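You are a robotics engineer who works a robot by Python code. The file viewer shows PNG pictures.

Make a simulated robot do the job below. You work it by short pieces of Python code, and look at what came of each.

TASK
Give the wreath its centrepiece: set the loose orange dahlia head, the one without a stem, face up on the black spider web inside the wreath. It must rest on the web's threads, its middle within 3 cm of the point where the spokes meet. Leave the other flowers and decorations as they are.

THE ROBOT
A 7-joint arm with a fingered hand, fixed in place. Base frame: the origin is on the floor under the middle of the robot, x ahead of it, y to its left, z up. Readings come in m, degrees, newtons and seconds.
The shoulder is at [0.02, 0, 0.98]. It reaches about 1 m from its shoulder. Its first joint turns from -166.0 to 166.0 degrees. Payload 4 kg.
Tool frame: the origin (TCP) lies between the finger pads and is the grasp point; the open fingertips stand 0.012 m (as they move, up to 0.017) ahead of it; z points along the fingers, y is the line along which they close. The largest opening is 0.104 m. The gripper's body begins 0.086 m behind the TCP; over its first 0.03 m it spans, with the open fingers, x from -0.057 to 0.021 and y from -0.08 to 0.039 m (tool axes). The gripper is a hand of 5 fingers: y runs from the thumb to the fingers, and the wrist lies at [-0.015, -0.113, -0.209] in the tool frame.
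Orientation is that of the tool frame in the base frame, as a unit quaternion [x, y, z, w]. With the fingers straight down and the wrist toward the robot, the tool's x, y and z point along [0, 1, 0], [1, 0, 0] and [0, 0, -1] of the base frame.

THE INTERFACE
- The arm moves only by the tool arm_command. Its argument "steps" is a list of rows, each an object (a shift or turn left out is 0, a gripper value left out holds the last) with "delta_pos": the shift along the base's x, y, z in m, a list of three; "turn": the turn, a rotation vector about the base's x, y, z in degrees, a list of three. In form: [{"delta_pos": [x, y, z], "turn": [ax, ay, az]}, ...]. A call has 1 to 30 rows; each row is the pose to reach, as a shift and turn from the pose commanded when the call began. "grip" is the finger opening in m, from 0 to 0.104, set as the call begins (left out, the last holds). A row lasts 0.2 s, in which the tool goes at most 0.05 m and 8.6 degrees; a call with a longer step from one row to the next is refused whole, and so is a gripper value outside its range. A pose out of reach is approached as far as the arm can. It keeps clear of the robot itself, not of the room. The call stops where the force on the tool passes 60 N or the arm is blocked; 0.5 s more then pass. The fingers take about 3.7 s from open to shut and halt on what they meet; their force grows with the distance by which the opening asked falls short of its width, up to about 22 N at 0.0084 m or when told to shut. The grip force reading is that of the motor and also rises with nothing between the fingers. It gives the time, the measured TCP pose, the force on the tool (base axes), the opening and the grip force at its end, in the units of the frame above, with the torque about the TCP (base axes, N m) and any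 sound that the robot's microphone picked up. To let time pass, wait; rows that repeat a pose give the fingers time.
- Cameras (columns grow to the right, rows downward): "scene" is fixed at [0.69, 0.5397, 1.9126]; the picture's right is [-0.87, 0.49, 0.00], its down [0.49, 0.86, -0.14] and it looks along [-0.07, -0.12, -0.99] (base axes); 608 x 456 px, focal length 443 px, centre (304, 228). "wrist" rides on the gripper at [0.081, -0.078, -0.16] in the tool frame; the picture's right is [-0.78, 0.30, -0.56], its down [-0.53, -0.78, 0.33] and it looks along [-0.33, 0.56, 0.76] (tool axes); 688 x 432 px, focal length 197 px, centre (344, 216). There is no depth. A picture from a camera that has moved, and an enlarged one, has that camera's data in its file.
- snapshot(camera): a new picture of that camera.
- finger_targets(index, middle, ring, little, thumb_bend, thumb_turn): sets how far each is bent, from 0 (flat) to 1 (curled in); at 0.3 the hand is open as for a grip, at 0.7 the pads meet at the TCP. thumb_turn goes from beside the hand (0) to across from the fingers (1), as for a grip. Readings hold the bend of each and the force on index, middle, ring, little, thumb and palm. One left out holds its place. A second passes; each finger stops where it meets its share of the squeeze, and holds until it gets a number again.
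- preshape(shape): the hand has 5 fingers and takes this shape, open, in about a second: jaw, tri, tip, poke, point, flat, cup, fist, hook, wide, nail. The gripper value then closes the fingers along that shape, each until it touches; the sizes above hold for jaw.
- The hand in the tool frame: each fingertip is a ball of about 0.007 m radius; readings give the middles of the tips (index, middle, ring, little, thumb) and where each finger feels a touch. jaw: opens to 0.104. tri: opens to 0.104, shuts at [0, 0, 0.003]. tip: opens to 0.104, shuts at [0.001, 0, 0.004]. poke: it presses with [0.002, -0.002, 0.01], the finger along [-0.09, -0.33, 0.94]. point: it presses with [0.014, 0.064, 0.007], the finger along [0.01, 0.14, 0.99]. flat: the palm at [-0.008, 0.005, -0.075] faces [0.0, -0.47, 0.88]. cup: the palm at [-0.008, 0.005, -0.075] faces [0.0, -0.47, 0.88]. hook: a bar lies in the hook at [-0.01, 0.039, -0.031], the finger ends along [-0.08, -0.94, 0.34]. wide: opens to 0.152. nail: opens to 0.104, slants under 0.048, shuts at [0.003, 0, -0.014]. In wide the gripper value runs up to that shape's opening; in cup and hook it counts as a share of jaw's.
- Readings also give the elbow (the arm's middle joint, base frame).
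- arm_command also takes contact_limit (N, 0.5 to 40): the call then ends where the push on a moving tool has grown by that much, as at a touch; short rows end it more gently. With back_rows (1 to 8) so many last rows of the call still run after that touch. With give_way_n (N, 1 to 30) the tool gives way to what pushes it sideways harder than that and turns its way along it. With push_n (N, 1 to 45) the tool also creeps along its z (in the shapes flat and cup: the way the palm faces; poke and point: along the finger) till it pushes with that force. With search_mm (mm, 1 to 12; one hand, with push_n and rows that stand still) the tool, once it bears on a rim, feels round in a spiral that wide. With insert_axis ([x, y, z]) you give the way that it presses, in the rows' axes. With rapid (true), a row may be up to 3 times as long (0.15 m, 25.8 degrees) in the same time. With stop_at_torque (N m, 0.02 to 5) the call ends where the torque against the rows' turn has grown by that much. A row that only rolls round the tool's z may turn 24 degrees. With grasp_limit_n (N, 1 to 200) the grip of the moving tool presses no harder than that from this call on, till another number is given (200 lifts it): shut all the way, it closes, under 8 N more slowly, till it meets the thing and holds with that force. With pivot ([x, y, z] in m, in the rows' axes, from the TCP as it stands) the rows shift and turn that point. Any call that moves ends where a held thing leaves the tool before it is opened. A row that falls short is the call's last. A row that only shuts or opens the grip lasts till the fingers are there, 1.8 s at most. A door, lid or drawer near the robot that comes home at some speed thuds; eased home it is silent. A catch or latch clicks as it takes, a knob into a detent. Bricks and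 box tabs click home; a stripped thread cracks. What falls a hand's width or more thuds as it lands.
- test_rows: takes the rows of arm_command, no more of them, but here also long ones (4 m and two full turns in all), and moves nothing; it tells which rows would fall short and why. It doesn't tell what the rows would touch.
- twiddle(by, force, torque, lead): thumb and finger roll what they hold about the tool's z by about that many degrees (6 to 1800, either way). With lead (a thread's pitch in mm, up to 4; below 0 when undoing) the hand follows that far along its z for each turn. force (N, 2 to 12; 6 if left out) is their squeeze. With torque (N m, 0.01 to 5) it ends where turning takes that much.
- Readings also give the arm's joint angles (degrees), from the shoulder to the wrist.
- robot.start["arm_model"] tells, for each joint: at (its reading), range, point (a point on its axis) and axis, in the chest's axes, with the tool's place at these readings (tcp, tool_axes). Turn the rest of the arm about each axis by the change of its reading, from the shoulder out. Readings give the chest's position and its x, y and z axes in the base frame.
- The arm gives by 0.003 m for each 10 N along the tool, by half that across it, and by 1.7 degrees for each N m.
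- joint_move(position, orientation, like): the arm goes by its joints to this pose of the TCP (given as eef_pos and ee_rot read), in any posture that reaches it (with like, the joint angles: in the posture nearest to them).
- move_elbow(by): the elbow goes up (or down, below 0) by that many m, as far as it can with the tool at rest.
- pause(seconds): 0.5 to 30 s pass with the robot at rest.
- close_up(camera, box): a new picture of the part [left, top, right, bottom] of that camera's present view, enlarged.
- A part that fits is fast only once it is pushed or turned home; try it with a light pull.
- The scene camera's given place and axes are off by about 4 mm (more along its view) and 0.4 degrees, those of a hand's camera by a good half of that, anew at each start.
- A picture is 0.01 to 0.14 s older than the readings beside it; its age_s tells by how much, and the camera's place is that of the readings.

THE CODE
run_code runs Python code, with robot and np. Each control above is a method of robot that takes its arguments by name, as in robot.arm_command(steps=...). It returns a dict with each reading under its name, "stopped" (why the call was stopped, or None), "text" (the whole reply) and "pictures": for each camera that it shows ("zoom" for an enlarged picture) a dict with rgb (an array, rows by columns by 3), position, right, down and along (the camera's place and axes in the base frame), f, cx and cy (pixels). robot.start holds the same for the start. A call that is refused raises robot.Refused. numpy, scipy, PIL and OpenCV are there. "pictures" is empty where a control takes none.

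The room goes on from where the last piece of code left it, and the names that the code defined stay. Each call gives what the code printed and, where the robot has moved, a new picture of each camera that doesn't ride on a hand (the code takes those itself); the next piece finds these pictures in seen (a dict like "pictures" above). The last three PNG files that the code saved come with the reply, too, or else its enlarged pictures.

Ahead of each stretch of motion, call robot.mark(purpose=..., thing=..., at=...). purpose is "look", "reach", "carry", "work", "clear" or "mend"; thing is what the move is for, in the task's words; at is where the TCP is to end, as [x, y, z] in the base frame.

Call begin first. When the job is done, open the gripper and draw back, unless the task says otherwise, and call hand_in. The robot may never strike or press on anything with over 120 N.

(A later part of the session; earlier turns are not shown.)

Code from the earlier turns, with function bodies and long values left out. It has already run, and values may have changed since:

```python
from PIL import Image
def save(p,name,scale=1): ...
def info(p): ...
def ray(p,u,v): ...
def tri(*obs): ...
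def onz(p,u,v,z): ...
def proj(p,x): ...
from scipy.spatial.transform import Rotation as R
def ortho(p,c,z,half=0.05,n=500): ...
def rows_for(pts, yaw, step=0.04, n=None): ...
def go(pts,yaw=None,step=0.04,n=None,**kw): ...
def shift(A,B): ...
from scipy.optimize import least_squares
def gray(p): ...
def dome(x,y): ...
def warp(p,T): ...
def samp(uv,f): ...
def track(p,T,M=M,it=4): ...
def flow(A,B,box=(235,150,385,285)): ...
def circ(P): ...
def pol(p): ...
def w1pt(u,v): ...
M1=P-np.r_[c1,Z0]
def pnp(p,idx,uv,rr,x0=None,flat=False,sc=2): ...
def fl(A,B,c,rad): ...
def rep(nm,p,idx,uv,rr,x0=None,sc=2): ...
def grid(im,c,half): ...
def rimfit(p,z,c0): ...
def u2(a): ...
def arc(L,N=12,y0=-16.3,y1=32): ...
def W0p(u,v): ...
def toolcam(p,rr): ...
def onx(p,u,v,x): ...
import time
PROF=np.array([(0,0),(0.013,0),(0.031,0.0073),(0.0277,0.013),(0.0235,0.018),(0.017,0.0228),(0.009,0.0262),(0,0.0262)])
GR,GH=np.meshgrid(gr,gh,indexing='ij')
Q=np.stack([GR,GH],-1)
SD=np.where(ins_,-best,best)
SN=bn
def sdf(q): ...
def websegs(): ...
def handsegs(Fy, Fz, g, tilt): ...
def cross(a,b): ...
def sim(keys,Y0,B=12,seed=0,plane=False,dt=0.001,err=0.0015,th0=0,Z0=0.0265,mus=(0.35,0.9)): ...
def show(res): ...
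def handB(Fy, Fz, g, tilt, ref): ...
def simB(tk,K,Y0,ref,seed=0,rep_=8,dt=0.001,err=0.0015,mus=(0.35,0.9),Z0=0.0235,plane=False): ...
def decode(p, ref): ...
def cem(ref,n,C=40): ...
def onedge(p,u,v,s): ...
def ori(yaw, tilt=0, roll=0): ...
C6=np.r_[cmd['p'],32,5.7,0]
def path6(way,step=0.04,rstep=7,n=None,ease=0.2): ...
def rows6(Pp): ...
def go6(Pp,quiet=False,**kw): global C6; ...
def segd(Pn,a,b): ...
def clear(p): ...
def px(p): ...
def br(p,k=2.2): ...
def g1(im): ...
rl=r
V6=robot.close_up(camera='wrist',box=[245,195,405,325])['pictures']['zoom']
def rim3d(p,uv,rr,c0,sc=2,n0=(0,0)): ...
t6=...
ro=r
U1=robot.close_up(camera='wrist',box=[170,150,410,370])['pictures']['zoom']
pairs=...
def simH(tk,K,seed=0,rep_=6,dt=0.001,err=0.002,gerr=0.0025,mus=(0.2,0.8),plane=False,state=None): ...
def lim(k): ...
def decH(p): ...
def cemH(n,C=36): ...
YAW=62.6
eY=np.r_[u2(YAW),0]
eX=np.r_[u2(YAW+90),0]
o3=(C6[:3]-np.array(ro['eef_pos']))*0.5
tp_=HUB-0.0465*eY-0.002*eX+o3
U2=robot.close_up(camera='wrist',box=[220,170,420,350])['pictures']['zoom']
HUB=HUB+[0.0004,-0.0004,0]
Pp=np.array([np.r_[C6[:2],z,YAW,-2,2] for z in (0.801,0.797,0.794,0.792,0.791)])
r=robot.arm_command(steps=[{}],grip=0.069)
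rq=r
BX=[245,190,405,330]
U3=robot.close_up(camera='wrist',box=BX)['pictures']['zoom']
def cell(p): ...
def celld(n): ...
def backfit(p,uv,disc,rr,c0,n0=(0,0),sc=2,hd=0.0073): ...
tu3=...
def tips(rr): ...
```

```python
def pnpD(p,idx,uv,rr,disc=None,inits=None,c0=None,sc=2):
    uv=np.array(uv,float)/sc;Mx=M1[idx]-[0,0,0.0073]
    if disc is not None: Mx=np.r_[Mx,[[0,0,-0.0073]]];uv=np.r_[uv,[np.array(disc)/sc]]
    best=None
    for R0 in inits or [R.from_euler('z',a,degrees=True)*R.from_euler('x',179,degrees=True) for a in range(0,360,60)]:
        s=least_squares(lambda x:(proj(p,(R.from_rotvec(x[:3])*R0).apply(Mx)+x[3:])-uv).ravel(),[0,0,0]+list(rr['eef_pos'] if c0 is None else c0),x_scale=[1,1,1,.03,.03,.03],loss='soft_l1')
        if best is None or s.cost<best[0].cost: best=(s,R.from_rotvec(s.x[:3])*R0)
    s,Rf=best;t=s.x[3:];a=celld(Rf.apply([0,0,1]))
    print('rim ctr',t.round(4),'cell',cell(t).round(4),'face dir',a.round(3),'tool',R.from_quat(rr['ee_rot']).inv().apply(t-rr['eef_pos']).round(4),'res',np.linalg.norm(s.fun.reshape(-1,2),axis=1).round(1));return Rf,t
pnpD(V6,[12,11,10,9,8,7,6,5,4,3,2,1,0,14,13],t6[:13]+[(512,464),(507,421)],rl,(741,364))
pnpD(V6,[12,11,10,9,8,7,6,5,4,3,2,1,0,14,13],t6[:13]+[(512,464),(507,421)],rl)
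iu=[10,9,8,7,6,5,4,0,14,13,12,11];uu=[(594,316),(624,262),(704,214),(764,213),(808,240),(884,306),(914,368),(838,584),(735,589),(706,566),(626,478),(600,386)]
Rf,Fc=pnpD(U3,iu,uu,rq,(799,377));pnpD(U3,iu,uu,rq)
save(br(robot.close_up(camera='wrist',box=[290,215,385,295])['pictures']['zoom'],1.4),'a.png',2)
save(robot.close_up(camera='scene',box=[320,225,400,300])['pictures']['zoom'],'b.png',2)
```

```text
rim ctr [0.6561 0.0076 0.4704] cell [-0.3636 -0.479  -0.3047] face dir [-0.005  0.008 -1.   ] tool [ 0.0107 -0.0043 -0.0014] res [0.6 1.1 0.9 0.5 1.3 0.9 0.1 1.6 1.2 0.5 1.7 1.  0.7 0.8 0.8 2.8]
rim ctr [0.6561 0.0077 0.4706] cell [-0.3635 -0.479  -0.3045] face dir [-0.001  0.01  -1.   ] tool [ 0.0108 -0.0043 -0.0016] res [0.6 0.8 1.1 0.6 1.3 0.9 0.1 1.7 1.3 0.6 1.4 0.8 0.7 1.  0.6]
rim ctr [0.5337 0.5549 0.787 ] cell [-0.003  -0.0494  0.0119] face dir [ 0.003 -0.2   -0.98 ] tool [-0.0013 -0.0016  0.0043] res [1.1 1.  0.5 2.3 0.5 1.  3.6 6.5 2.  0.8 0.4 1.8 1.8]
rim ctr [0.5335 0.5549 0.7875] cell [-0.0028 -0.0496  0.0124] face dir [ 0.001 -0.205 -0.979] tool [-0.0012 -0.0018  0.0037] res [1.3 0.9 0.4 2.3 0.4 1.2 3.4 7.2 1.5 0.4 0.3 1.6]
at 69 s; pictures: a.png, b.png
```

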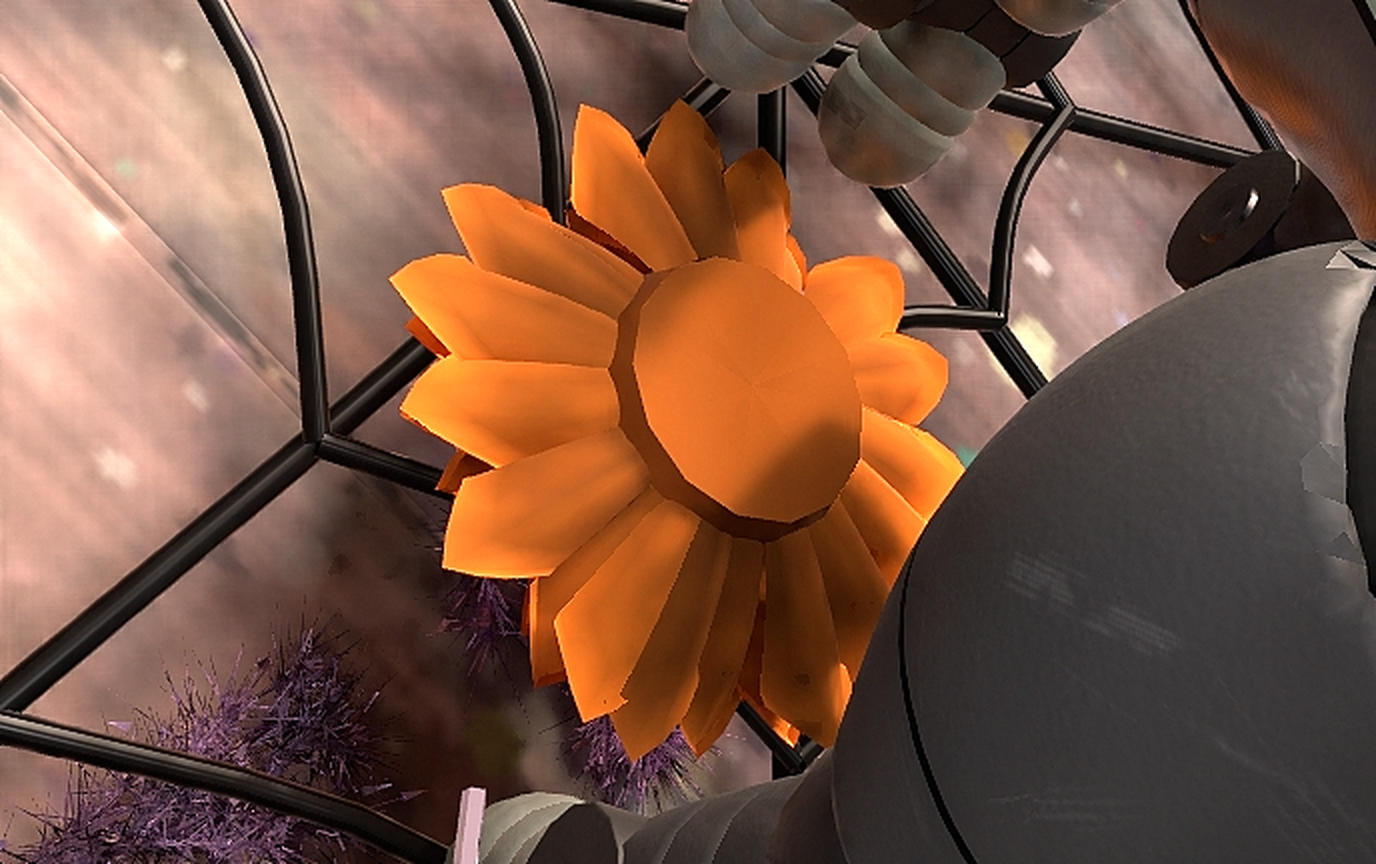

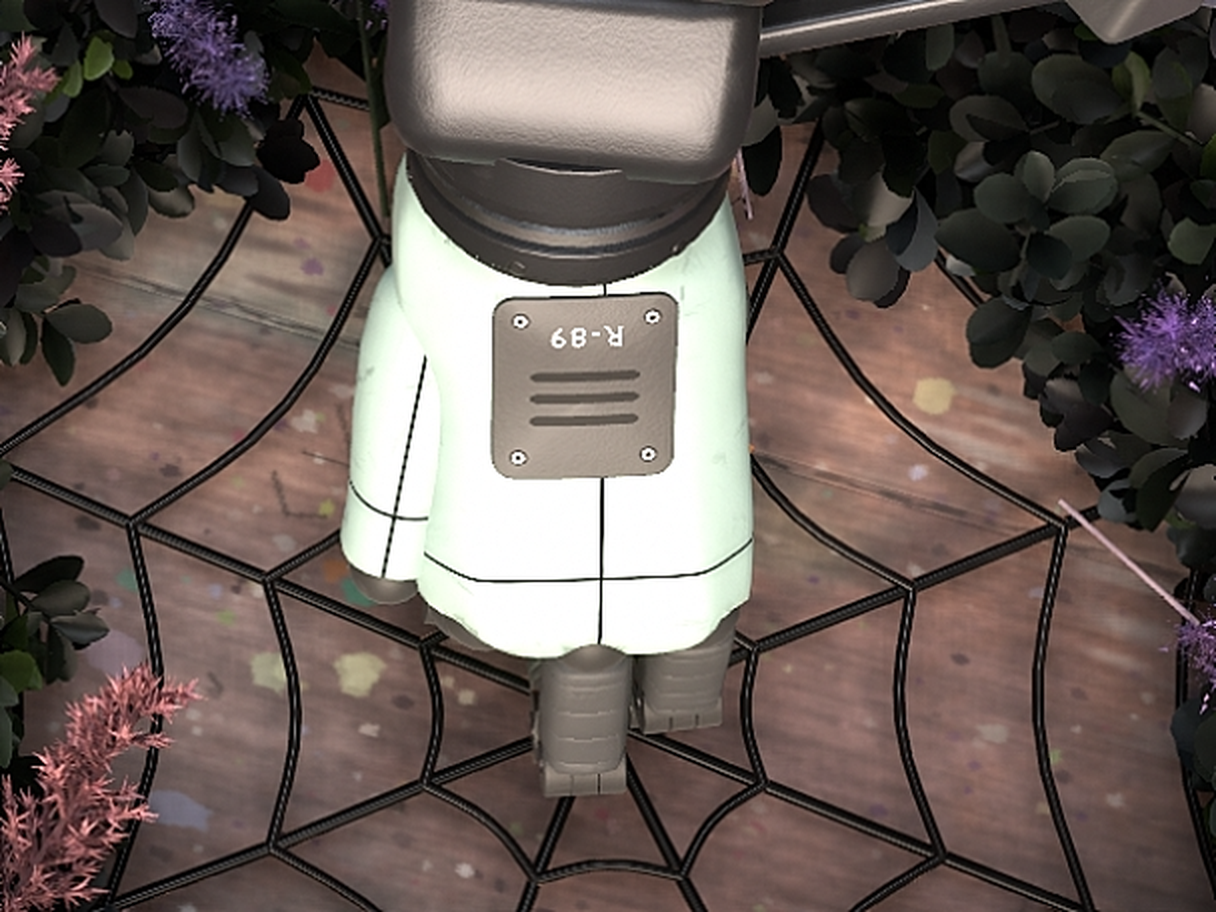

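```python
def setprof(Pf):
    global SD,SN,PROF
    PROF=np.array(Pf);best=np.full(GR.shape,9.);bn=np.zeros(Q.shape);ins_=np.ones(GR.shape,bool)
    for a,b in zip(PROF[:-1],PROF[1:]):
        e=b-a;t_=np.clip(((Q-a)@e)/(e@e),0,1);d=Q-(a+t_[...,None]*e);dn=np.linalg.norm(d,axis=-1);n_=np.array([e[1],-e[0]])/np.linalg.norm(e)
        ins_&=((Q-a)@n_)<=0;m_=dn<best;best[m_]=dn[m_]
        nn=np.where((dn>1e-6)[...,None],d/np.maximum(dn,1e-9)[...,None]*np.where(((t_>0)&(t_<1))&((d@n_)<0),-1,1)[...,None],n_);bn[m_]=nn[m_]
    SD=np.where(ins_,-best,best);SN=bn;return SD,SN,PROF
PA=setprof([(0,0),(0.013,0),(0.031,0.0073),(0.0277,0.013),(0.0235,0.018),(0.017,0.0228),(0.009,0.0262),(0,0.0262)])
PB=setprof([(0,0),(0.013,0),(0.031,0.007),(0.027,0.0115),(0.0215,0.0165),(0.014,0.0215),(0.007,0.0255),(0,0.0255)])
state=((0,-0.0484,0.0135),R.from_euler('x',168,degrees=True).as_matrix());stateA=((0,-0.048,0.0165),state[1])
K0=np.array([-0.005,0.0105,0.068,-2])
def decS(p):
    k=p.reshape(-1,4,4).copy();k[...,:3]*=1e-3;k[...,2]=np.clip(k[...,2],0.02,0.09);k[:,2,2]=k[:,3,2]
    last=np.tile([0.040,0.012,0.07,-15],(len(k),1));f=np.tile(K0,(len(k),2,1))
    return lim(np.concatenate([f,k,last[:,None],last[:,None]],1))
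tkS=np.array([0,0.1,0.65,1.15,1.6,2.0,2.5,2.75])
def both(K,seed,rep_,tk_=None,**kw):
    global SD,SN,PROF
    tk_=tkS if tk_ is None else tk_
    SD,SN,PROF=PA;a=simH(tk_,K,seed=seed,rep_=rep_,state=stateA,**kw);SD,SN,PROF=PB;b=simH(tk_,K,seed=seed+1,rep_=rep_,state=state,**kw);return a,b
SS={'m':np.array([[-19,13,44,-4],[-34,11,37,-18],[-27,14,28,-24],[-12,14,28,-20]],float).ravel(),'s':np.tile([4,2.5,4,4.],4)}
def cemS(n,C=40):
    for g in range(n):
        Pp=SS['m']+SS['s']*np.random.randn(C,len(SS['m']));Pp[0]=SS['m'];K=decS(Pp);a,b=both(K,np.random.randint(1e6),5);a,b=a[0].mean(1),b[0].mean(1)
        m_=0.4*a+0.6*b-1.0*np.abs(np.diff(K[...,:3],axis=1)).sum((1,2))-0.002*np.abs(np.diff(K[...,3],axis=1)).sum(1);e=np.argsort(-m_)[:8]
        print('mean cand',a[0].round(2),b[0].round(2),'best',m_[e[:3]].round(2),'avg',a.mean().round(2),b.mean().round(2))
        SS['s']=0.7*SS['s']+0.3*Pp[e].std(0);SS['m']=Pp[e].mean(0)
t0=time.time();cemS(7);print(time.time()-t0)
K=decS(SS['m']);print((K[0]*[1e3,1e3,1e3,1]).round());a,b=both(K,3,18);show(a[1]);show(b[1])
```

```text
mean cand 1.04 1.12 best [1.44 1.42 1.4 ] avg 1.16 1.1
mean cand 1.64 1.74 best [1.54 1.46 1.45] avg 1.37 1.64
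mean cand 1.6 1.76 best [1.57 1.53 1.49] avg 1.31 1.55
mean cand 1.08 1.65 best [1.5  1.49 1.49] avg 1.43 1.58
mean cand 1.75 1.45 best [1.57 1.52 1.52] avg 1.46 1.59
mean cand 1.3 1.22 best [1.55 1.54 1.53] avg 1.39 1.43
mean cand 1.78 1.79 best [1.57 1.57 1.56] avg 1.63 1.69
87.87445497512817
[[ -5.  10.  68.  -2.]
 [ -5.  10.  68.  -2.]
 [-13.  13.  44.  -9.]
 [-36.  10.  41. -23.]
 [-23.  10.  27. -24.]
 [ -8.  12.  27. -19.]
 [ 40.  12.  70. -14.]
 [ 40.  12.  70. -14.]]
muh [0.2  0.24 0.27 0.31 0.34 0.38 0.41 0.45 0.48 0.52 0.55 0.59 0.62 0.66 0.69 0.73 0.76 0.8 ] muw [0.37 0.79 0.72 0.55 0.51 0.9  0.41 0.76 0.69 0.48 0.44 0.58 0.3  0.62 0.65 0.34 0.83 0.86]
1 tilt [10 10 10 10 10 10 10 10 10 10 10 10 10 10 10 10 10 10] side 0.0 Y [-50 -50 -50 -49 -49 -50 -50 -50 -49 -49 -49 -50 -50 -49 -50 -49 -49 -49] Zmed 13.0 F 0.0
2 tilt [40 38 37 35 42 37 40 38 39 36 36 37 51 37 41 35 37 27] side 2.0 Y [-44 -42 -45 -42 -43 -42 -44 -41 -43 -43 -39 -43 -45 -40 -43 -40 -42 -45] Zmed 19.0 F 1.83
3 tilt [53 51 42 49 52 56 61 47 50 59 51 55 54 56 54 56 52 44] side 6.0 Y [-62 -60 -63 -61 -60 -61 -63 -60 -60 -60 -58 -61 -61 -58 -61 -59 -60 -63] Zmed 19.0 F 1.83
4 tilt [101 104 108 100  99 112 110 103  97 117  99 106  96 136 130 128 130 132] side 18.0 Y [-41 -37 -43 -39 -39 -37 -41 -38 -39 -35 -35 -39 -41 -39 -41 -38 -35 -36] Zmed 26.0 F 1.83
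5 tilt [129 138 131 131 141 139 139 123 141 138 127 127 136 144 144 128 139 133] side 14.0 Y [-26 -25 -30 -26 -29 -26 -29 -22 -26 -26 -20 -25 -27 -29 -32 -25 -26 -26] Zmed 20.0 F 1.83
6 tilt [180 180 174 180 180 181 181 177 180 180 180 181 180 179 179 180 180 180] side 3.0 Y [-27 -14 -19 -13 -19 -15 -18  -6 -16 -16  -9 -10 -14 -21 -22 -14 -16 -14] Zmed 11.0 F 1.83
7 tilt [180 180 180 180 180 180 180 180 180 180 180 180 180 180 181 180 180 179] side 1.0 Y [-27 -14 -17 -13 -19 -15 -18  -6 -16 -17  -9 -10 -14 -21 -22 -14 -16 -15] Zmed 11.0 F 1.83
X [ 1. -1. -4.  1. -2.  1. -4.  0.  2. -2.  1.  8.  2. 10. 11. -0. -7. -9.]
muh [0.2  0.24 0.27 0.31 0.34 0.38 0.41 0.45 0.48 0.52 0.55 0.59 0.62 0.66 0.69 0.73 0.76 0.8 ] muw [0.34 0.41 0.37 0.58 0.51 0.48 0.55 0.76 0.3  0.65 0.72 0.86 0.69 0.44 0.9  0.79 0.83 0.62]
1 tilt [11 11 11 11 11 11 11 11 11 11 11 11 11 11 11 11 11 11] side 0.0 Y [-48 -49 -49 -49 -48 -49 -48 -49 -49 -48 -49 -49 -49 -49 -48 -48 -49 -49] Zmed 11.0 F 0.0
2 tilt [34 35 35 33 33 30 34 36 32 35 37 31 31 32 31 32 40 29] side 5.0 Y [-40 -42 -40 -44 -43 -44 -42 -43 -43 -41 -42 -45 -44 -44 -43 -43 -42 -44] Zmed 16.0 F 0.5
3 tilt [47 43 43 50 46 49 49 52 46 53 47 50 45 50 43 47 44 50] side 1.0 Y [-60 -59 -60 -63 -61 -63 -61 -62 -63 -60 -61 -64 -63 -63 -62 -61 -60 -64] Zmed 17.0 F 0.5
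4 tilt [100  99  94 103  96 101 112 107  90 128 103 142 130 134  82 127 133 134] side 26.0 Y [-37 -37 -37 -42 -39 -41 -35 -39 -41 -35 -38 -36 -41 -40 -43 -43 -34 -44] Zmed 26.0 F 0.83
5 tilt [132 128 133 139 144 142 141 140 138 133 136 135 138 137 128 135 136 150] side 13.0 Y [-24 -23 -24 -29 -27 -30 -27 -27 -27 -23 -25 -28 -30 -28 -25 -26 -26 -37] Zmed 21.0 F 0.83
6 tilt [168 180 180 180 180 180 182 180 180 179 180 180 180 182 179 181 181 180] side 7.0 Y [-34 -28 -28 -16 -17 -21 -17 -16 -26 -11 -14 -17 -18 -18 -12 -15 -14 -29] Zmed 11.0 F 0.83
7 tilt [168 180 180 180 180 180 180 180 180 180 180 179 180 179 180 180 180 180] side 2.0 Y [-34 -28 -28 -16 -18 -21 -18 -16 -26 -11 -14 -17 -18 -19 -12 -15 -15 -29] Zmed 11.0 F 0.83
X [  0.   1.   0.   2.  -1.  -3.  -3.   1.   1.   0.  -0.  -8.  -2.  -5.   0.   6.  -1. -14.]
at 69 s; pictures: none, as the robot has not moved
```

```python
o3=(C6[:3]-np.array(rq['eef_pos']));print(o3)
def key6(Y,Z,g,tilt,X=-0.0015):
    ball=HUB+Y*eY+X*eX;ball[2]=0.776+Z
    return np.r_[ball-ori(YAW,tilt,0).apply([0,0.0065+0.5*g,0.004])+o3,YAW,tilt,0]
k1,k2,k3,k4,k5=key6(-.013,.013,.043,-9),key6(-.035,.011,.043,-23),key6(-.023,.011,.027,-24),key6(-.008,.012,.027,-19),key6(.04,.012,.07,-14)
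print(robot.test_rows(steps=rows6([k1,k2,k3,k4,k5]))['text'])
robot.mark(purpose='mend',thing='loose orange dahlia head',at=[float(q) for q in k4[:3]])
r=go6(np.array([C6+(k1-C6)*a for a in np.linspace(1/8,1,8)]),grip=0.046);rs1=r
U4=robot.close_up(camera='wrist',box=BX)['pictures']['zoom'];save(br(U4,1.3),'a.png',2);print(tips(r))
```

```text
[-0.00078017  0.00112966 -0.0002    ]
every row is in reach
fingertips at the last pose, as now bent (base frame): [[0.565, 0.64, 0.788], [0.581, 0.631, 0.788], [0.58, 0.595, 0.858], [0.59, 0.59, 0.864], [0.536, 0.564, 0.809]]
t: 71.0
eef_pos: [0.537, 0.565, 0.7967]
ee_rot: [0.237, 0.969, -0.076, -0.017]
force: [0.4, 0.8, 0.2]
ft_torque: [0.01, 0.01, -0.03]
opening: 0.0435
grasp_force: 0.2
shape: tri
bend: [0.56, 0.55, 0.96, 0.97, 0.52, 1.0]
finger forces: [0.1, 0.6, 0.0, 0.0, 0.6, 0.1]
fingertips: [[0.008, 0.0262, 0.0034], [-0.0089, 0.0255, 0.0042], [-0.0243, -0.0068, -0.0567], [-0.0366, -0.0082, -0.0637], [0.0008, -0.0312, 0.0033]]
touch: [-, [-0.0083, 0.0211, 0.0001], -, -, [-0.0007, -0.0316, -0.0156]]
joint angles: [-33.3, 65.2, 28.9, 48.1, -23.1, 44.0, -9.4]
elbow: [0.3078, 0.1888, 1.1396]
joints allow a turn about the tool's z of: [90.0, -40.0]
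chest position: [-0.0009, 0.0005, 0.9812]
chest axes: [[1.0, 0.0, 0.0], [0.0, 1.0, 0.0], [0.0, 0.0, 1.0]]
[array([ 0.0067, -0.0136,  0.0142]), array([-0.0102, -0.0144,  0.0135]), array([-0.0004, -0.0703,  0.0232])]
at 71 s; pictures: scene, a.png
```

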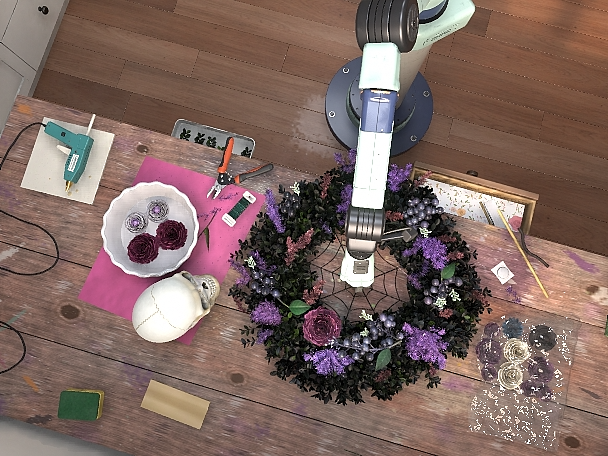

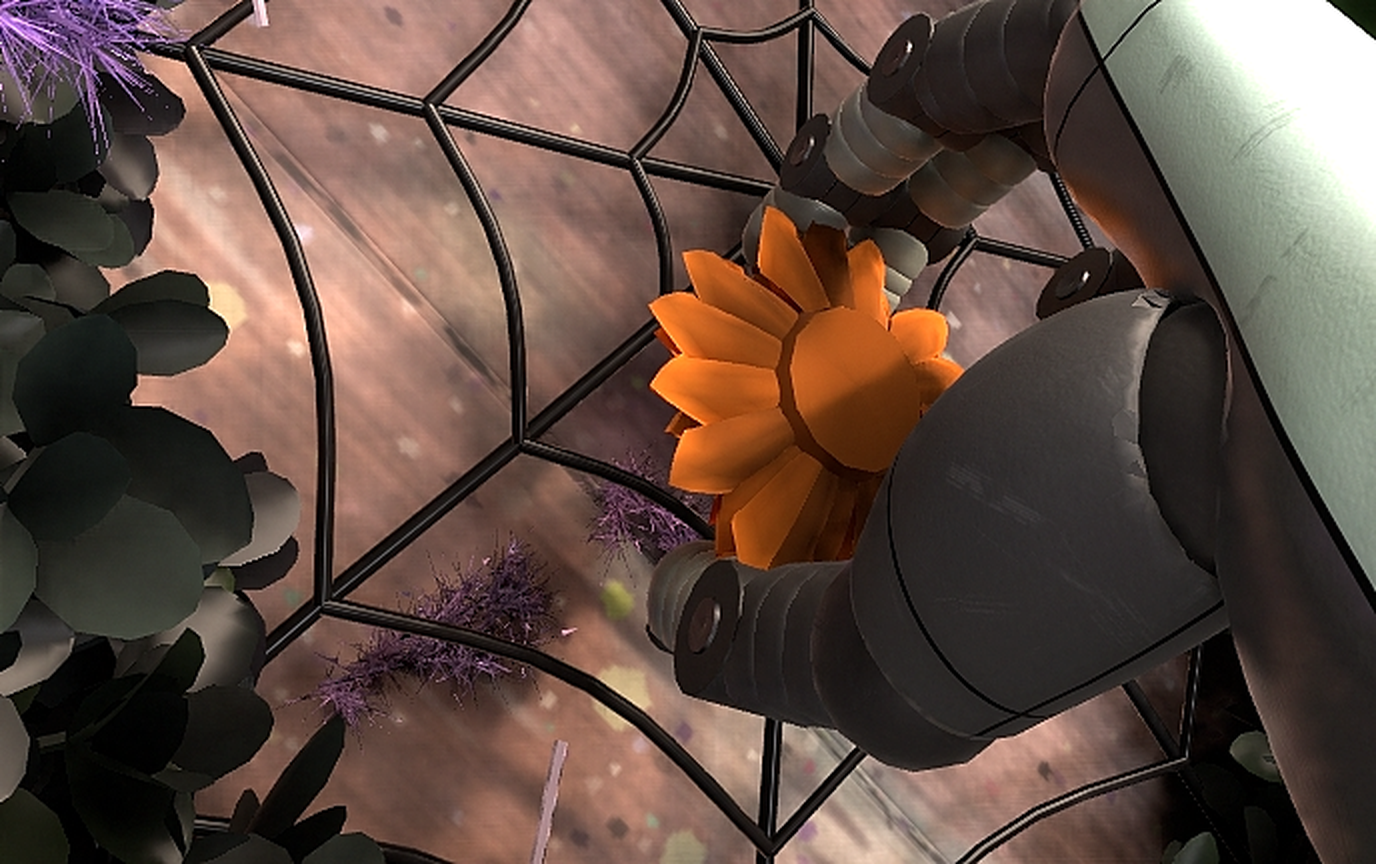

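```python
Rf,Fc=pnpD(U4,[10,9,8,7,6,5,13,12,11],[(648,305),(683,251),(766,206),(815,223),(870,239),(944,315),(718,552),(670,485),(649,386)],rs1,(858,388))
print('tilt',np.degrees(np.arccos(-Rf.apply([0,0,1])[2])))
for i in (0,1,4):
    q=Rf.inv().apply(R.from_quat(rs1['ee_rot']).apply(rs1['fingertips'][i])+rs1['eef_pos']-Fc);print(i,round(np.hypot(*q[:2]),4),round(q[2]+0.0073,4))
save(br(robot.close_up(camera='wrist',box=[290,215,385,295])['pictures']['zoom'],1.4),'a.png',2)
```

```text
rim ctr [0.5393 0.5602 0.8043] cell [-0.0056 -0.0421  0.0292] face dir [ 0.013 -0.246 -0.969] tool [-0.0043 -0.0043 -0.007 ] res [ 0.2  1.1  0.7  8.3  0.4  0.6 17.1  2.9  0.2  1.3]
tilt 14.253332370073142
0 0.0336 0.015
1 0.0311 0.0156
4 0.0263 0.0201
at 71 s; pictures: a.png
```

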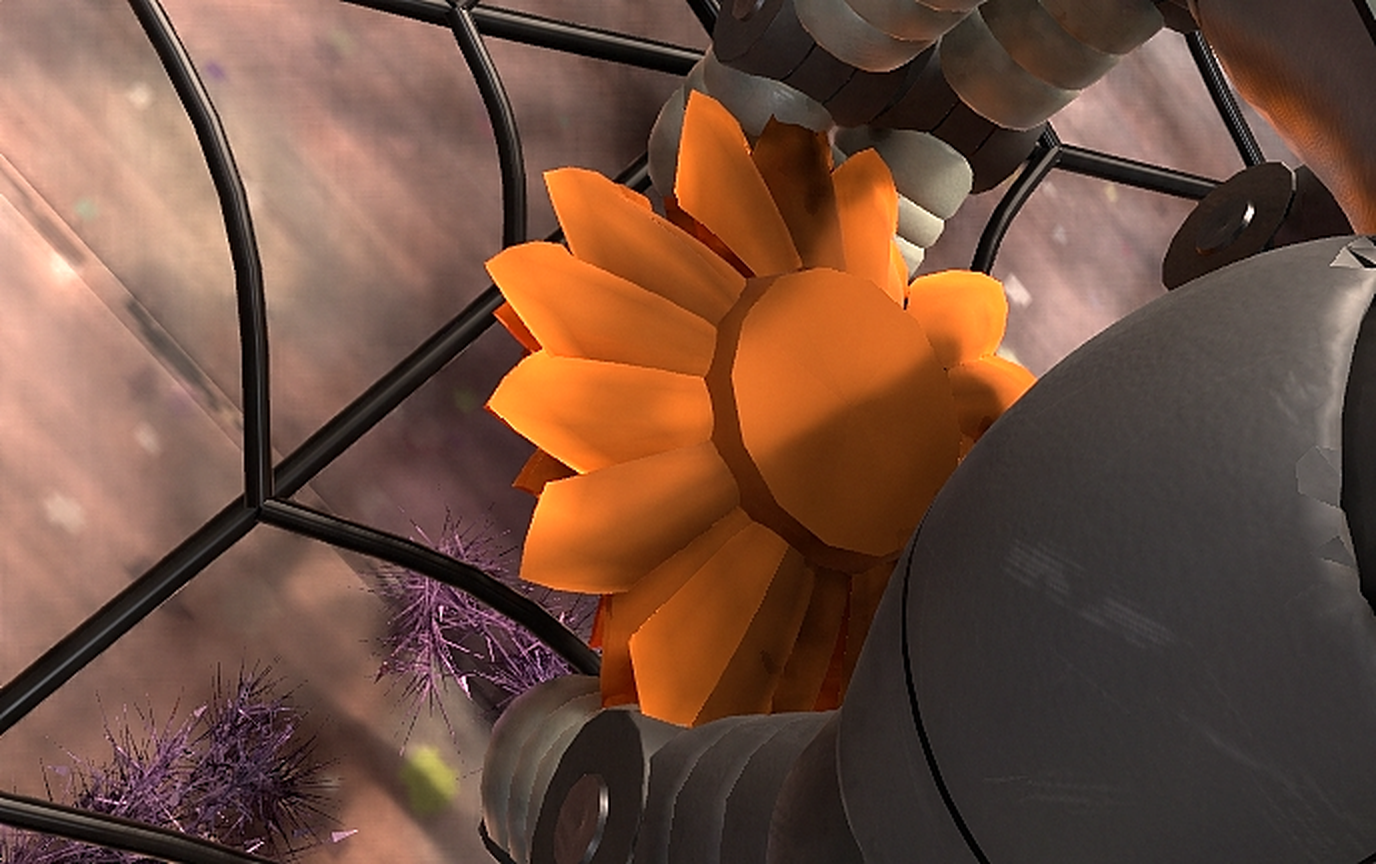

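```python
kk=key6(-.006,.0125,.067,-10,X=0.0)
r=go6(np.array([C6+(kk-C6)*a for a in (0.4,0.8,1,1,1)]),grip=0.068);rs2=r
U5=robot.close_up(camera='wrist',box=BX)['pictures']['zoom'];save(br(U5,1.3),'a.png',2);print(tips(r))
```

```text
t: 72.4
eef_pos: [0.5333, 0.5615, 0.7986]
ee_rot: [0.237, 0.968, -0.083, -0.019]
force: [-0.5, -0.3, 0.7]
mean force: [0.11, 0.04, -0.34]
ft_torque: [-0.01, 0.01, 0.01]
opening: 0.0689
grasp_force: 0.1
shape: tri
bend: [0.43, 0.44, 0.95, 0.96, 0.44, 0.99]
finger forces: [0.1, 0.0, 0.0, 0.1, 0.0, 0.0]
fingertips: [[0.0093, 0.0404, 0.0039], [-0.009, 0.0409, 0.0037], [-0.0241, -0.0075, -0.0552], [-0.0359, -0.0082, -0.0622], [0.0005, -0.042, 0.0032]]
joint angles: [-33.4, 64.7, 28.7, 48.4, -23.0, 45.0, -9.2]
elbow: [0.307, 0.1916, 1.1398]
joints allow a turn about the tool's z of: [90.0, -40.0]
chest position: [-0.0009, 0.0005, 0.9812]
chest axes: [[1.0, 0.0, 0.0], [0.0, 1.0, 0.0], [0.0, 0.0, 1.0]]
[array([ 0.0096, -0.0046,  0.0128]), array([-0.0087, -0.0041,  0.0129]), array([ 0.001 , -0.0857,  0.0275])]
at 72 s; pictures: scene, a.png
```

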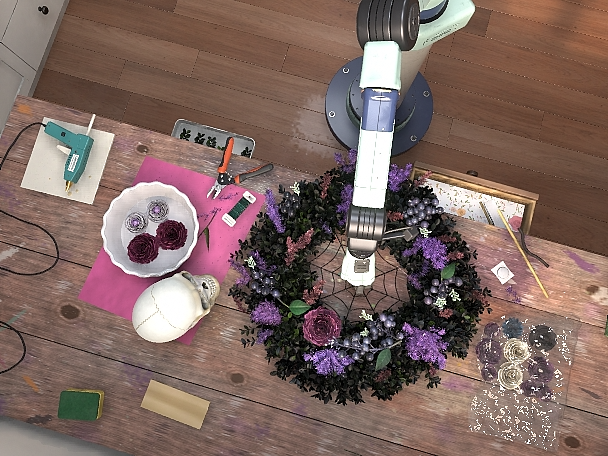

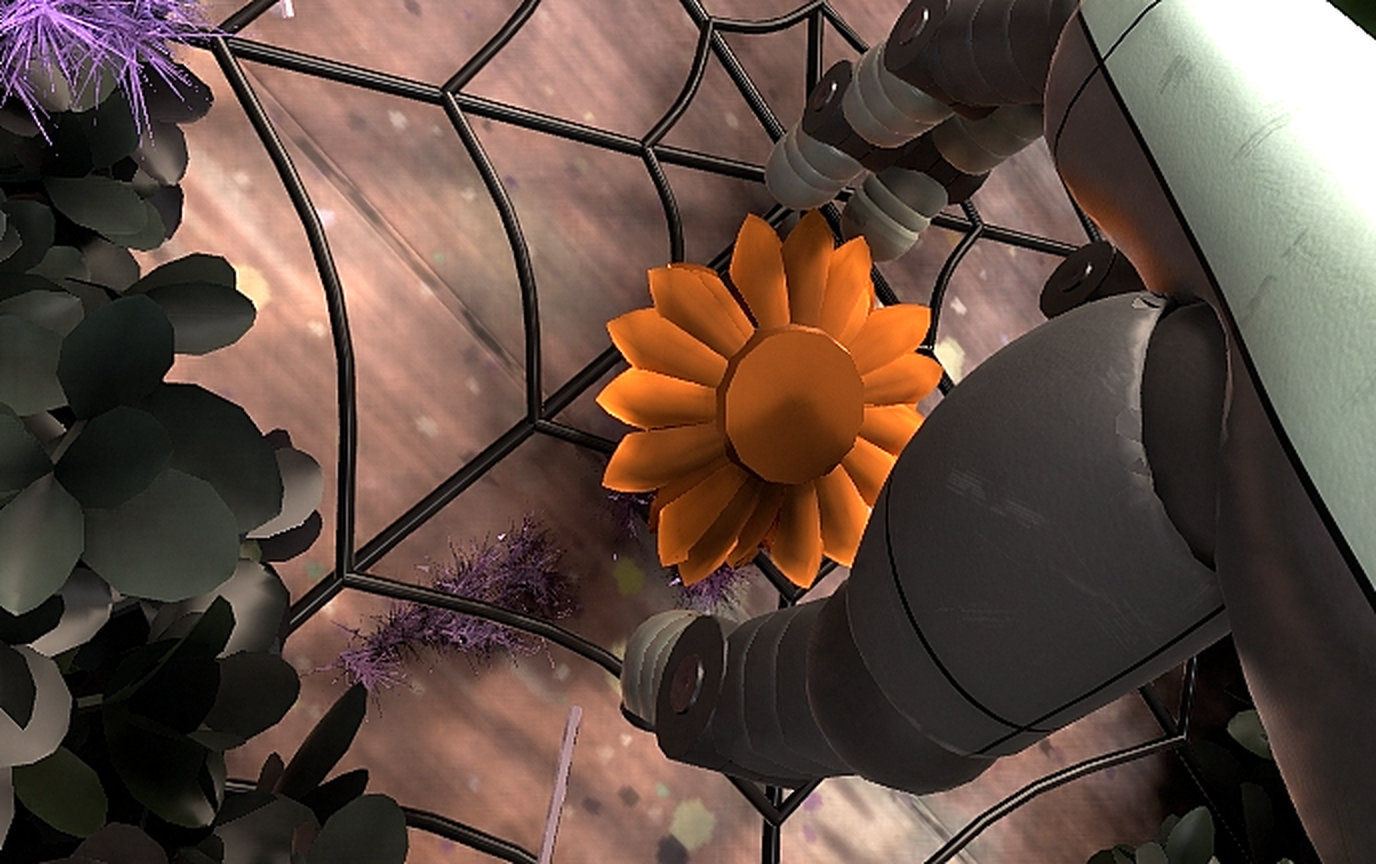

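```python
Rf,Fc=pnpD(U5,[12,11,10,9,8,7,6,5,4,1,0,14,13],[(602,488),(595,401),(607,323),(649,269),(751,212),(816,209),(862,236),(929,307),(942,374),(850,568),(809,589),(686,586),(660,564)],rs2,(794,406))
c_=cell(Fc);fd=celld(Rf.apply([0,0,1]));th=np.degrees(np.arctan2(-fd[1],-fd[2]));print(th)
state=((0,-0.0475,0.0135),R.from_euler('x',180-th,degrees=True).as_matrix());stateA=((0,-0.047,0.0165),state[1])
def decS(p):
    k=p.reshape(-1,6,4).copy();k[...,:3]*=1e-3;k[...,2]=np.clip(k[...,2],0.022,0.09);k[:,4,2]=k[:,5,2];k[:,:2,2]=0.068;k[:,0,1]=0.03;k[:,0,0]=np.minimum(k[:,0,0],-0.019);k[:,1,0]=np.minimum(k[:,1,0],-0.019)
    k[:,:2,3]=np.minimum(k[:,:2,3],-4)
    last=np.tile([0.040,0.012,0.07,-15],(len(k),1))
    return lim(np.concatenate([k[:,:1],k,last[:,None],last[:,None]],1))
tkS=np.array([0,0.08,0.55,1.05,1.45,1.85,2.2,2.65,2.9])
SS={'m':np.array([[-20,30,68,-6],[-22,11,68,-6],[-24,11,44,-10],[-34,11,38,-22],[-24,11,27,-24],[-8,12,27,-19]],float).ravel(),'s':np.tile([3.5,2,3.5,3.5],6)}
t0=time.time();cemS(6);print(time.time()-t0)
K=decS(SS['m']);print((K[0]*[1e3,1e3,1e3,1]).round());a,b=both(K,3,18);show(a[1]);show(b[1])
```

```text
rim ctr [0.5383 0.5591 0.7896] cell [-0.0052 -0.0436  0.0145] face dir [ 0.008  0.177 -0.984] tool [-0.0055  0.0017  0.0088] res [1.8 0.6 0.9 0.7 0.5 1.  0.1 1.9 2.7 7.7 2.4 1.5 1.4 2.6]
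-10.218739462928669
mean cand 1.21 0.79 best [1.43 1.39 1.24] avg 0.91 0.69
mean cand 1.78 0.86 best [1.46 1.45 1.42] avg 1.54 1.16
mean cand 1.74 1.71 best [1.51 1.5  1.48] avg 1.59 1.31
mean cand 1.75 1.72 best [1.52 1.51 1.49] avg 1.67 1.61
mean cand 1.76 1.86 best [1.55 1.54 1.53] avg 1.66 1.62
mean cand 1.77 1.75 best [1.56 1.54 1.54] avg 1.72 1.64
89.60042333602905
[[-19.  30.  68.  -4.]
 [-19.  30.  68.  -4.]
 [-19.  11.  68.  -4.]
 [-16.  11.  45.  -6.]
 [-36.  10.  39. -21.]
 [-20.  10.  25. -23.]
 [ -9.  12.  25. -19.]
 [ 40.  12.  70. -14.]
 [ 40.  12.  70. -14.]]
muh [0.2  0.24 0.27 0.31 0.34 0.38 0.41 0.45 0.48 0.52 0.55 0.59 0.62 0.66 0.69 0.73 0.76 0.8 ] muw [0.37 0.79 0.72 0.55 0.51 0.9  0.41 0.76 0.69 0.48 0.44 0.58 0.3  0.62 0.65 0.34 0.83 0.86]
1 tilt [-4 -5 -5 -5 -4 -4 -4 -5 -4 -2 -5 -4 -4 -5 -4 -5 -5 -4] side 0.0 Y [-45 -45 -45 -45 -45 -45 -45 -45 -45 -46 -45 -45 -45 -45 -45 -45 -45 -45] Zmed 13.0 F 0.0
2 tilt [21 19  3 20 23 39 22 36 41 24 17 42 18 40 41 17 40 40] side 2.0 Y [-55 -54 -61 -53 -54 -45 -55 -45 -44 -54 -52 -44 -54 -42 -43 -52 -44 -43] Zmed 15.0 F 1.79
3 tilt [35 37 -8 36 35 44 38 46 50 34 33 47 34 46 49 35 48 45] side 3.0 Y [-50 -48 -60 -49 -50 -43 -49 -41 -40 -49 -45 -42 -47 -40 -40 -45 -40 -41] Zmed 19.0 F 1.79
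4 tilt [ 59  57 -28  55  53  58  54  59  51  55  60  60  52  55  57  61  46  47] side 7.0 Y [-62 -59 -66 -60 -60 -59 -61 -59 -59 -59 -56 -60 -60 -56 -59 -57 -59 -59] Zmed 20.0 F 2.14
5 tilt [126 120   2 119 115 126 107 127 116 114 128 127  96 108 108 127 137 126] side 6.0 Y [-35 -31 -59 -34 -34 -32 -37 -32 -32 -32 -30 -32 -37 -30 -34 -33 -34 -33] Zmed 24.0 F 2.14
6 tilt [125 121  20 130 121 130 132 135 129 119 128 134 120 129 121 127 136 129] side 12.0 Y [-25 -20 -55 -25 -22 -23 -26 -25 -23 -20 -20 -25 -23 -21 -21 -23 -24 -25] Zmed 22.0 F 2.14
7 tilt [180 184  20 180 179 182 180 180 177 180 180 180 180 181 179 180 179 182] side 3.0 Y [-17   2 -55 -10 -11  -8 -14 -14 -10 -15 -13 -13 -16  -8  -8 -11 -14 -11] Zmed 11.0 F 2.14
8 tilt [180 180  20 180 180 180 180 180 180 180 180 180 180 180 180 180 180 180] side 2.0 Y [-17   2 -55 -11 -11  -8 -14 -14  -9 -15 -14 -13 -17  -9  -8 -11 -13 -12] Zmed 11.0 F 2.14
X [ 3. -5. -1.  2.  5. -2. -1. -2. -1.  2.  3. -0.  1. -1.  4. -1. -8. 10.]
muh [0.2  0.24 0.27 0.31 0.34 0.38 0.41 0.45 0.48 0.52 0.55 0.59 0.62 0.66 0.69 0.73 0.76 0.8 ] muw [0.34 0.41 0.37 0.58 0.51 0.48 0.55 0.76 0.3  0.65 0.72 0.86 0.69 0.44 0.9  0.79 0.83 0.62]
1 tilt [-5 -5 -5 -5 -6 -6 -6 -6 -5 -6 -6 -6 -6 -6 -6 -6 -6 -6] side 0.0 Y [-46 -45 -45 -45 -45 -45 -45 -45 -45 -45 -45 -45 -45 -45 -45 -45 -45 -45] Zmed 10.0 F 0.0
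2 tilt [20 18 19 21 23 23 32 36 22 38 33 33 31 35 24 35 28 34] side 1.0 Y [-51 -50 -51 -52 -52 -52 -51 -44 -53 -43 -45 -45 -46 -50 -45 -43 -46 -46] Zmed 13.0 F 1.43
3 tilt [31 29 27 34 31 31 31 41 28 42 42 37 41 30 34 42 27 39] side 3.0 Y [-47 -47 -46 -50 -49 -49 -48 -43 -49 -42 -42 -43 -44 -49 -42 -41 -45 -44] Zmed 15.0 F 1.48
4 tilt [53 54 51 48 48 48 51 49 49 54 48 53 47 52 40 48 51 46] side 2.0 Y [-59 -59 -59 -62 -60 -62 -60 -61 -62 -59 -60 -63 -63 -62 -61 -60 -59 -62] Zmed 17.0 F 2.21
5 tilt [121 113 108 111 113 113 131 113 101 119 120 132 107 132 135 139 134 135] side 10.0 Y [-33 -33 -33 -36 -31 -34 -31 -33 -35 -31 -34 -35 -37 -37 -35 -36 -37 -38] Zmed 25.0 F 2.21
6 tilt [122 121 124 129 131 136 138 136 131 124 136 135 132 129 125 143 133 139] side 11.0 Y [-21 -21 -22 -25 -22 -27 -26 -25 -25 -21 -27 -27 -27 -26 -24 -28 -25 -30] Zmed 22.0 F 2.21
7 tilt [181 180 180 180 179 180 181 180 180 177 180 180 181 177 179 180 180 182] side 4.0 Y [-17 -15 -16 -10 -10 -18 -17 -13 -16  -7 -16 -15 -12 -15  -9 -19 -11 -19] Zmed 11.0 F 2.21
8 tilt [179 180 180 180 180 180 181 180 180 180 180 179 180 179 180 180 180 180] side 1.0 Y [-18 -15 -16 -10 -10 -17 -17 -13 -16  -7 -16 -16 -13 -14  -9 -18 -12 -19] Zmed 11.0 F 2.21
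X [ 2.  1.  3.  1.  2. -2. -4.  1.  3.  3. -7. -5.  6. 10.  2. -1. -5. -1.]
at 72 s; pictures: none, as the robot has not moved
```

```python
X0=-0.003
way=[key6(-.002,.026,.068,-8,X0),key6(-.010,.034,.068,-6,X0),key6(-.019,.030,.068,-5,X0)]
Pp=np.r_[path6(way,step=0.009,ease=0.25),[key6(y,z,.068,-5,X0) for y,z in[(-.0195,.026),(-.020,.022),(-.0205,.018),(-.021,.015),(-.0215,.013),(-.022,.0115)]]]
r=go6(Pp,contact_limit=3);rs3=r
U6=robot.close_up(camera='wrist',box=BX)['pictures']['zoom'];save(br(U6,1.3),'a.png',2);print(tips(r))
```

```text
t: 75.5
eef_pos: [0.527, 0.5433, 0.7965]
ee_rot: [0.238, 0.97, -0.041, -0.009]
force: [0.2, 0.3, 0.5]
ft_torque: [0.03, 0.02, 0.04]
opening: 0.0692
grasp_force: 0.0
shape: tri
bend: [0.43, 0.44, 0.95, 0.96, 0.44, 0.99]
finger forces: [0.1, 0.0, 0.1, 0.0, 0.0, 0.1]
fingertips: [[0.0093, 0.0404, 0.0039], [-0.009, 0.0409, 0.0037], [-0.0241, -0.0075, -0.0552], [-0.0359, -0.0082, -0.0622], [0.0005, -0.042, 0.0032]]
joint angles: [-29.5, 60.3, 29.2, 59.9, -22.7, 34.0, -8.7]
elbow: [0.3076, 0.1639, 1.167]
joints allow a turn about the tool's z of: [100.0, -60.0]
chest position: [-0.0009, 0.0005, 0.9812]
chest axes: [[1.0, 0.0, 0.0], [0.0, 1.0, 0.0], [0.0, 0.0, 1.0]]
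[array([ 0.0068, -0.0229,  0.0141]), array([-0.0115, -0.0224,  0.0143]), array([-0.0018, -0.105 ,  0.0217])]
at 76 s; pictures: scene, a.png
```

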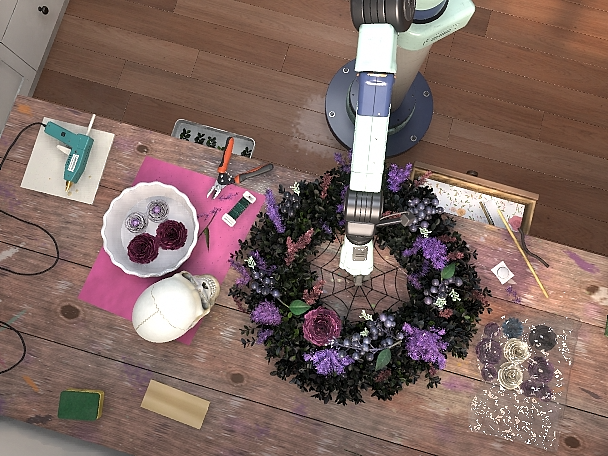

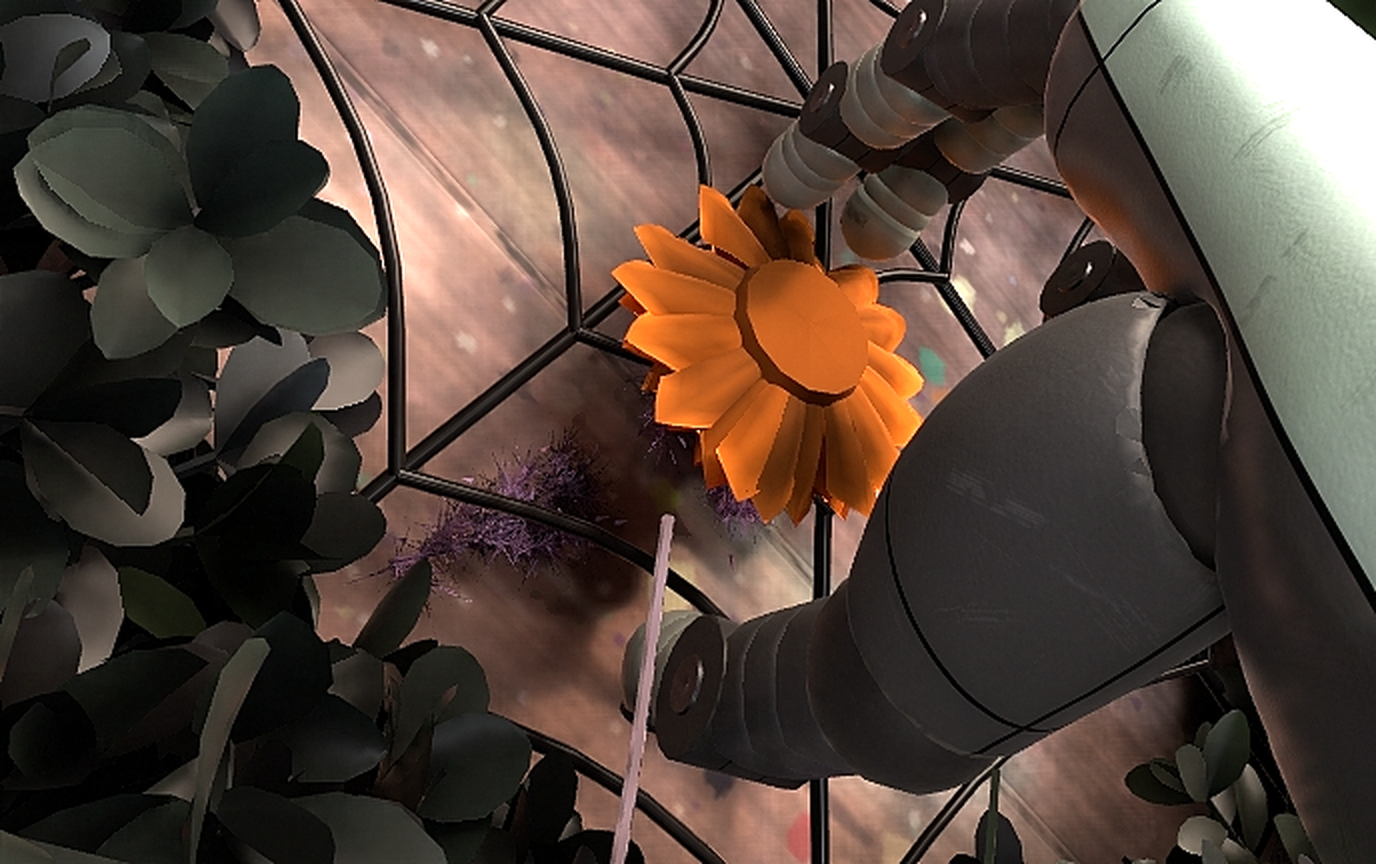

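```python
Rf,Fc=pnpD(U6,[12,11,10,9,8,7,6,5,4,3,0,14,13],[(656,421),(624,338),(611,269),(635,226),(700,184),(751,184),(790,212),(870,268),(905,328),(924,382),(868,519),(767,523),(739,501)],rs3,(811,325))
def setstate(Rf,Fc,dY=0.0):
    global state,stateA
    c_=cell(Fc);fd=celld(Rf.apply([0,0,1]));th=np.degrees(np.arctan2(-fd[1],-fd[2]));print('tilt',th)
    M_=R.from_euler('x',180-th,degrees=True).as_matrix();state=((0,c_[1]+dY,c_[2]),M_);stateA=((0,c_[1]+dY,c_[2]+0.002),M_)
setstate(Rf,Fc)
K0=np.array([-0.0222,0.0125,0.068,-5])
def decS(p):
    k=p.reshape(-1,4,4).copy();k[...,:3]*=1e-3;k[...,2]=np.clip(k[...,2],0.022,0.09);k[:,2,2]=k[:,3,2];k[:,0,0]=np.minimum(k[:,0,0],-0.023)
    last=np.tile([0.040,0.012,0.07,-15],(len(k),1));f=np.tile(K0,(len(k),2,1))
    return lim(np.concatenate([f,k,last[:,None],last[:,None]],1))
tkS=np.array([0,0.1,0.65,1.15,1.6,2.0,2.5,2.75])
SS={'m':np.array([[-25,12,44,-8],[-35,11,38,-21],[-23,11,26,-24],[-9,12,26,-19]],float).ravel(),'s':np.tile([3.5,2.5,3.5,3.5],4)}
t0=time.time();cemS(5);print(time.time()-t0)
K=decS(SS['m']);print((K[0]*[1e3,1e3,1e3,1]).round());a,b=both(K,3,18);show(a[1]);show(b[1])
```

```text
rim ctr [0.5308 0.5508 0.7895] cell [-0.0023 -0.0544  0.0144] face dir [-0.02  -0.378 -0.926] tool [0.0001 0.009  0.0063] res [0.9 0.5 0.5 0.6 0.4 0.9 2.9 2.6 3.7 1.  3.1 1.1 0.5 0.2]
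tilt 22.227171150829978
mean cand 1.79 1.75 best [1.6  1.56 1.54] avg 1.28 1.21
mean cand 1.77 1.85 best [1.62 1.58 1.58] avg 1.58 1.61
mean cand 1.8 1.82 best [1.59 1.58 1.58] avg 1.54 1.7
mean cand 1.84 1.86 best [1.62 1.61 1.61] avg 1.77 1.78
mean cand 1.87 1.89 best [1.67 1.65 1.65] avg 1.78 1.77
66.26264452934265
[[-22.  12.  68.  -5.]
 [-22.  12.  68.  -5.]
 [-23.  10.  45.  -5.]
 [-35.  10.  41. -21.]
 [-22.  10.  26. -21.]
 [ -4.  10.  26. -19.]
 [ 40.  12.  70. -14.]
 [ 40.  12.  70. -14.]]
muh [0.2  0.24 0.27 0.31 0.34 0.38 0.41 0.45 0.48 0.52 0.55 0.59 0.62 0.66 0.69 0.73 0.76 0.8 ] muw [0.37 0.79 0.72 0.55 0.51 0.9  0.41 0.76 0.69 0.48 0.44 0.58 0.3  0.62 0.65 0.34 0.83 0.86]
1 tilt [24 24 24 24 25 24 24 24 25 26 24 24 24 24 24 24 24 26] side 0.0 Y [-56 -55 -56 -55 -55 -55 -56 -55 -55 -55 -54 -55 -56 -54 -55 -54 -55 -55] Zmed 14.0 F 0.16
2 tilt [35 33 32 30 37 32 35 34 34 31 32 32 26 27 35 24 25 30] side 2.0 Y [-55 -53 -55 -53 -54 -54 -55 -53 -54 -55 -51 -54 -53 -51 -54 -52 -53 -55] Zmed 16.0 F 0.81
3 tilt [50 51 47 50 50 55 58 49 49 54 51 54 49 52 55 47 47 53] side 3.0 Y [-62 -60 -63 -61 -61 -60 -62 -59 -60 -61 -57 -61 -61 -57 -60 -58 -60 -62] Zmed 19.0 F 0.97
4 tilt [103 110 103 104 103 118 116  99 103 122 103 130  96 136  99 125 115 116] side 16.0 Y [-39 -34 -41 -37 -37 -33 -37 -37 -37 -32 -33 -40 -39 -36 -37 -35 -36 -34] Zmed 26.0 F 0.97
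5 tilt [129 137 132 129 137 139 136 128 140 136 131 136 136 140 134 132 138 133] side 13.0 Y [-20 -19 -23 -19 -20 -20 -21 -17 -20 -19 -16 -23 -21 -20 -19 -18 -21 -20] Zmed 21.0 F 0.97
6 tilt [180 181 177 180 180 178 180 178 180 180 180 179 180 180 178 180 180 179] side 4.0 Y [-14  -7  -9  -9 -10  -9 -11  -4 -11  -9 -10 -10 -15 -12  -7 -10 -10  -8] Zmed 11.0 F 0.97
7 tilt [180 179 180 180 180 180 180 181 180 180 180 180 180 180 180 180 180 180] side 1.0 Y [-14  -8  -9 -10 -10  -9 -11  -3 -11  -9 -10 -10 -15 -12  -7 -10 -10  -8] Zmed 11.0 F 0.97
X [  2.  -3. -11.   1.   1.  -1.  -0.  -0.  -1.   1.   1.  10.  -4.  -8.  -1.   0.   5.   2.]
muh [0.2  0.24 0.27 0.31 0.34 0.38 0.41 0.45 0.48 0.52 0.55 0.59 0.62 0.66 0.69 0.73 0.76 0.8 ] muw [0.34 0.41 0.37 0.58 0.51 0.48 0.55 0.76 0.3  0.65 0.72 0.86 0.69 0.44 0.9  0.79 0.83 0.62]
1 tilt [25 25 25 25 26 26 27 26 25 26 25 26 26 27 26 26 25 26] side 0.0 Y [-53 -54 -54 -55 -54 -54 -54 -54 -55 -53 -54 -55 -55 -54 -54 -54 -54 -55] Zmed 12.0 F 0.09
2 tilt [30 29 31 27 28 27 29 32 28 28 30 29 26 29 27 28 29 27] side 2.0 Y [-52 -53 -52 -54 -54 -54 -54 -54 -54 -53 -53 -54 -55 -55 -54 -54 -52 -55] Zmed 13.0 F 0.3
3 tilt [46 43 43 49 44 48 49 51 45 52 46 51 46 50 44 47 44 51] side 2.0 Y [-59 -59 -59 -63 -60 -63 -61 -62 -62 -59 -61 -64 -63 -63 -62 -61 -59 -63] Zmed 17.0 F 0.54
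4 tilt [100  98  98 106  97 105 112 112  94 123  96  96 131 130 102 134 108 137] side 16.0 Y [-35 -36 -35 -39 -37 -39 -34 -36 -39 -33 -37 -39 -39 -41 -39 -35 -35 -42] Zmed 27.0 F 0.8
5 tilt [130 130 133 138 142 142 139 140 137 134 136 132 136 139 137 136 134 146] side 14.0 Y [-18 -17 -18 -23 -20 -24 -20 -21 -21 -18 -20 -21 -23 -22 -23 -19 -19 -29] Zmed 22.0 F 0.8
6 tilt [179 180 180 181 180 180 180 180 180 180 181 178 180 179 180 180 176 180] side 2.0 Y [-16 -13 -16 -10 -11 -16 -12 -11 -15  -6  -7  -8  -9 -12 -13  -8  -7 -17] Zmed 11.0 F 0.8
7 tilt [180 180 180 180 180 180 180 180 180 180 180 180 180 180 180 180 179 180] side 1.0 Y [-17 -13 -16 -11 -11 -16 -12 -11 -15  -7  -8  -8  -9 -12 -13  -8  -7 -17] Zmed 11.0 F 0.8
X [  1.   1.   2.   3.   2.  -5.  -2.   0.   0.  -0.  -1.  -1.  -3. -10.  -1.  -7.  -2.  11.]
at 76 s; pictures: none, as the robot has not moved
```

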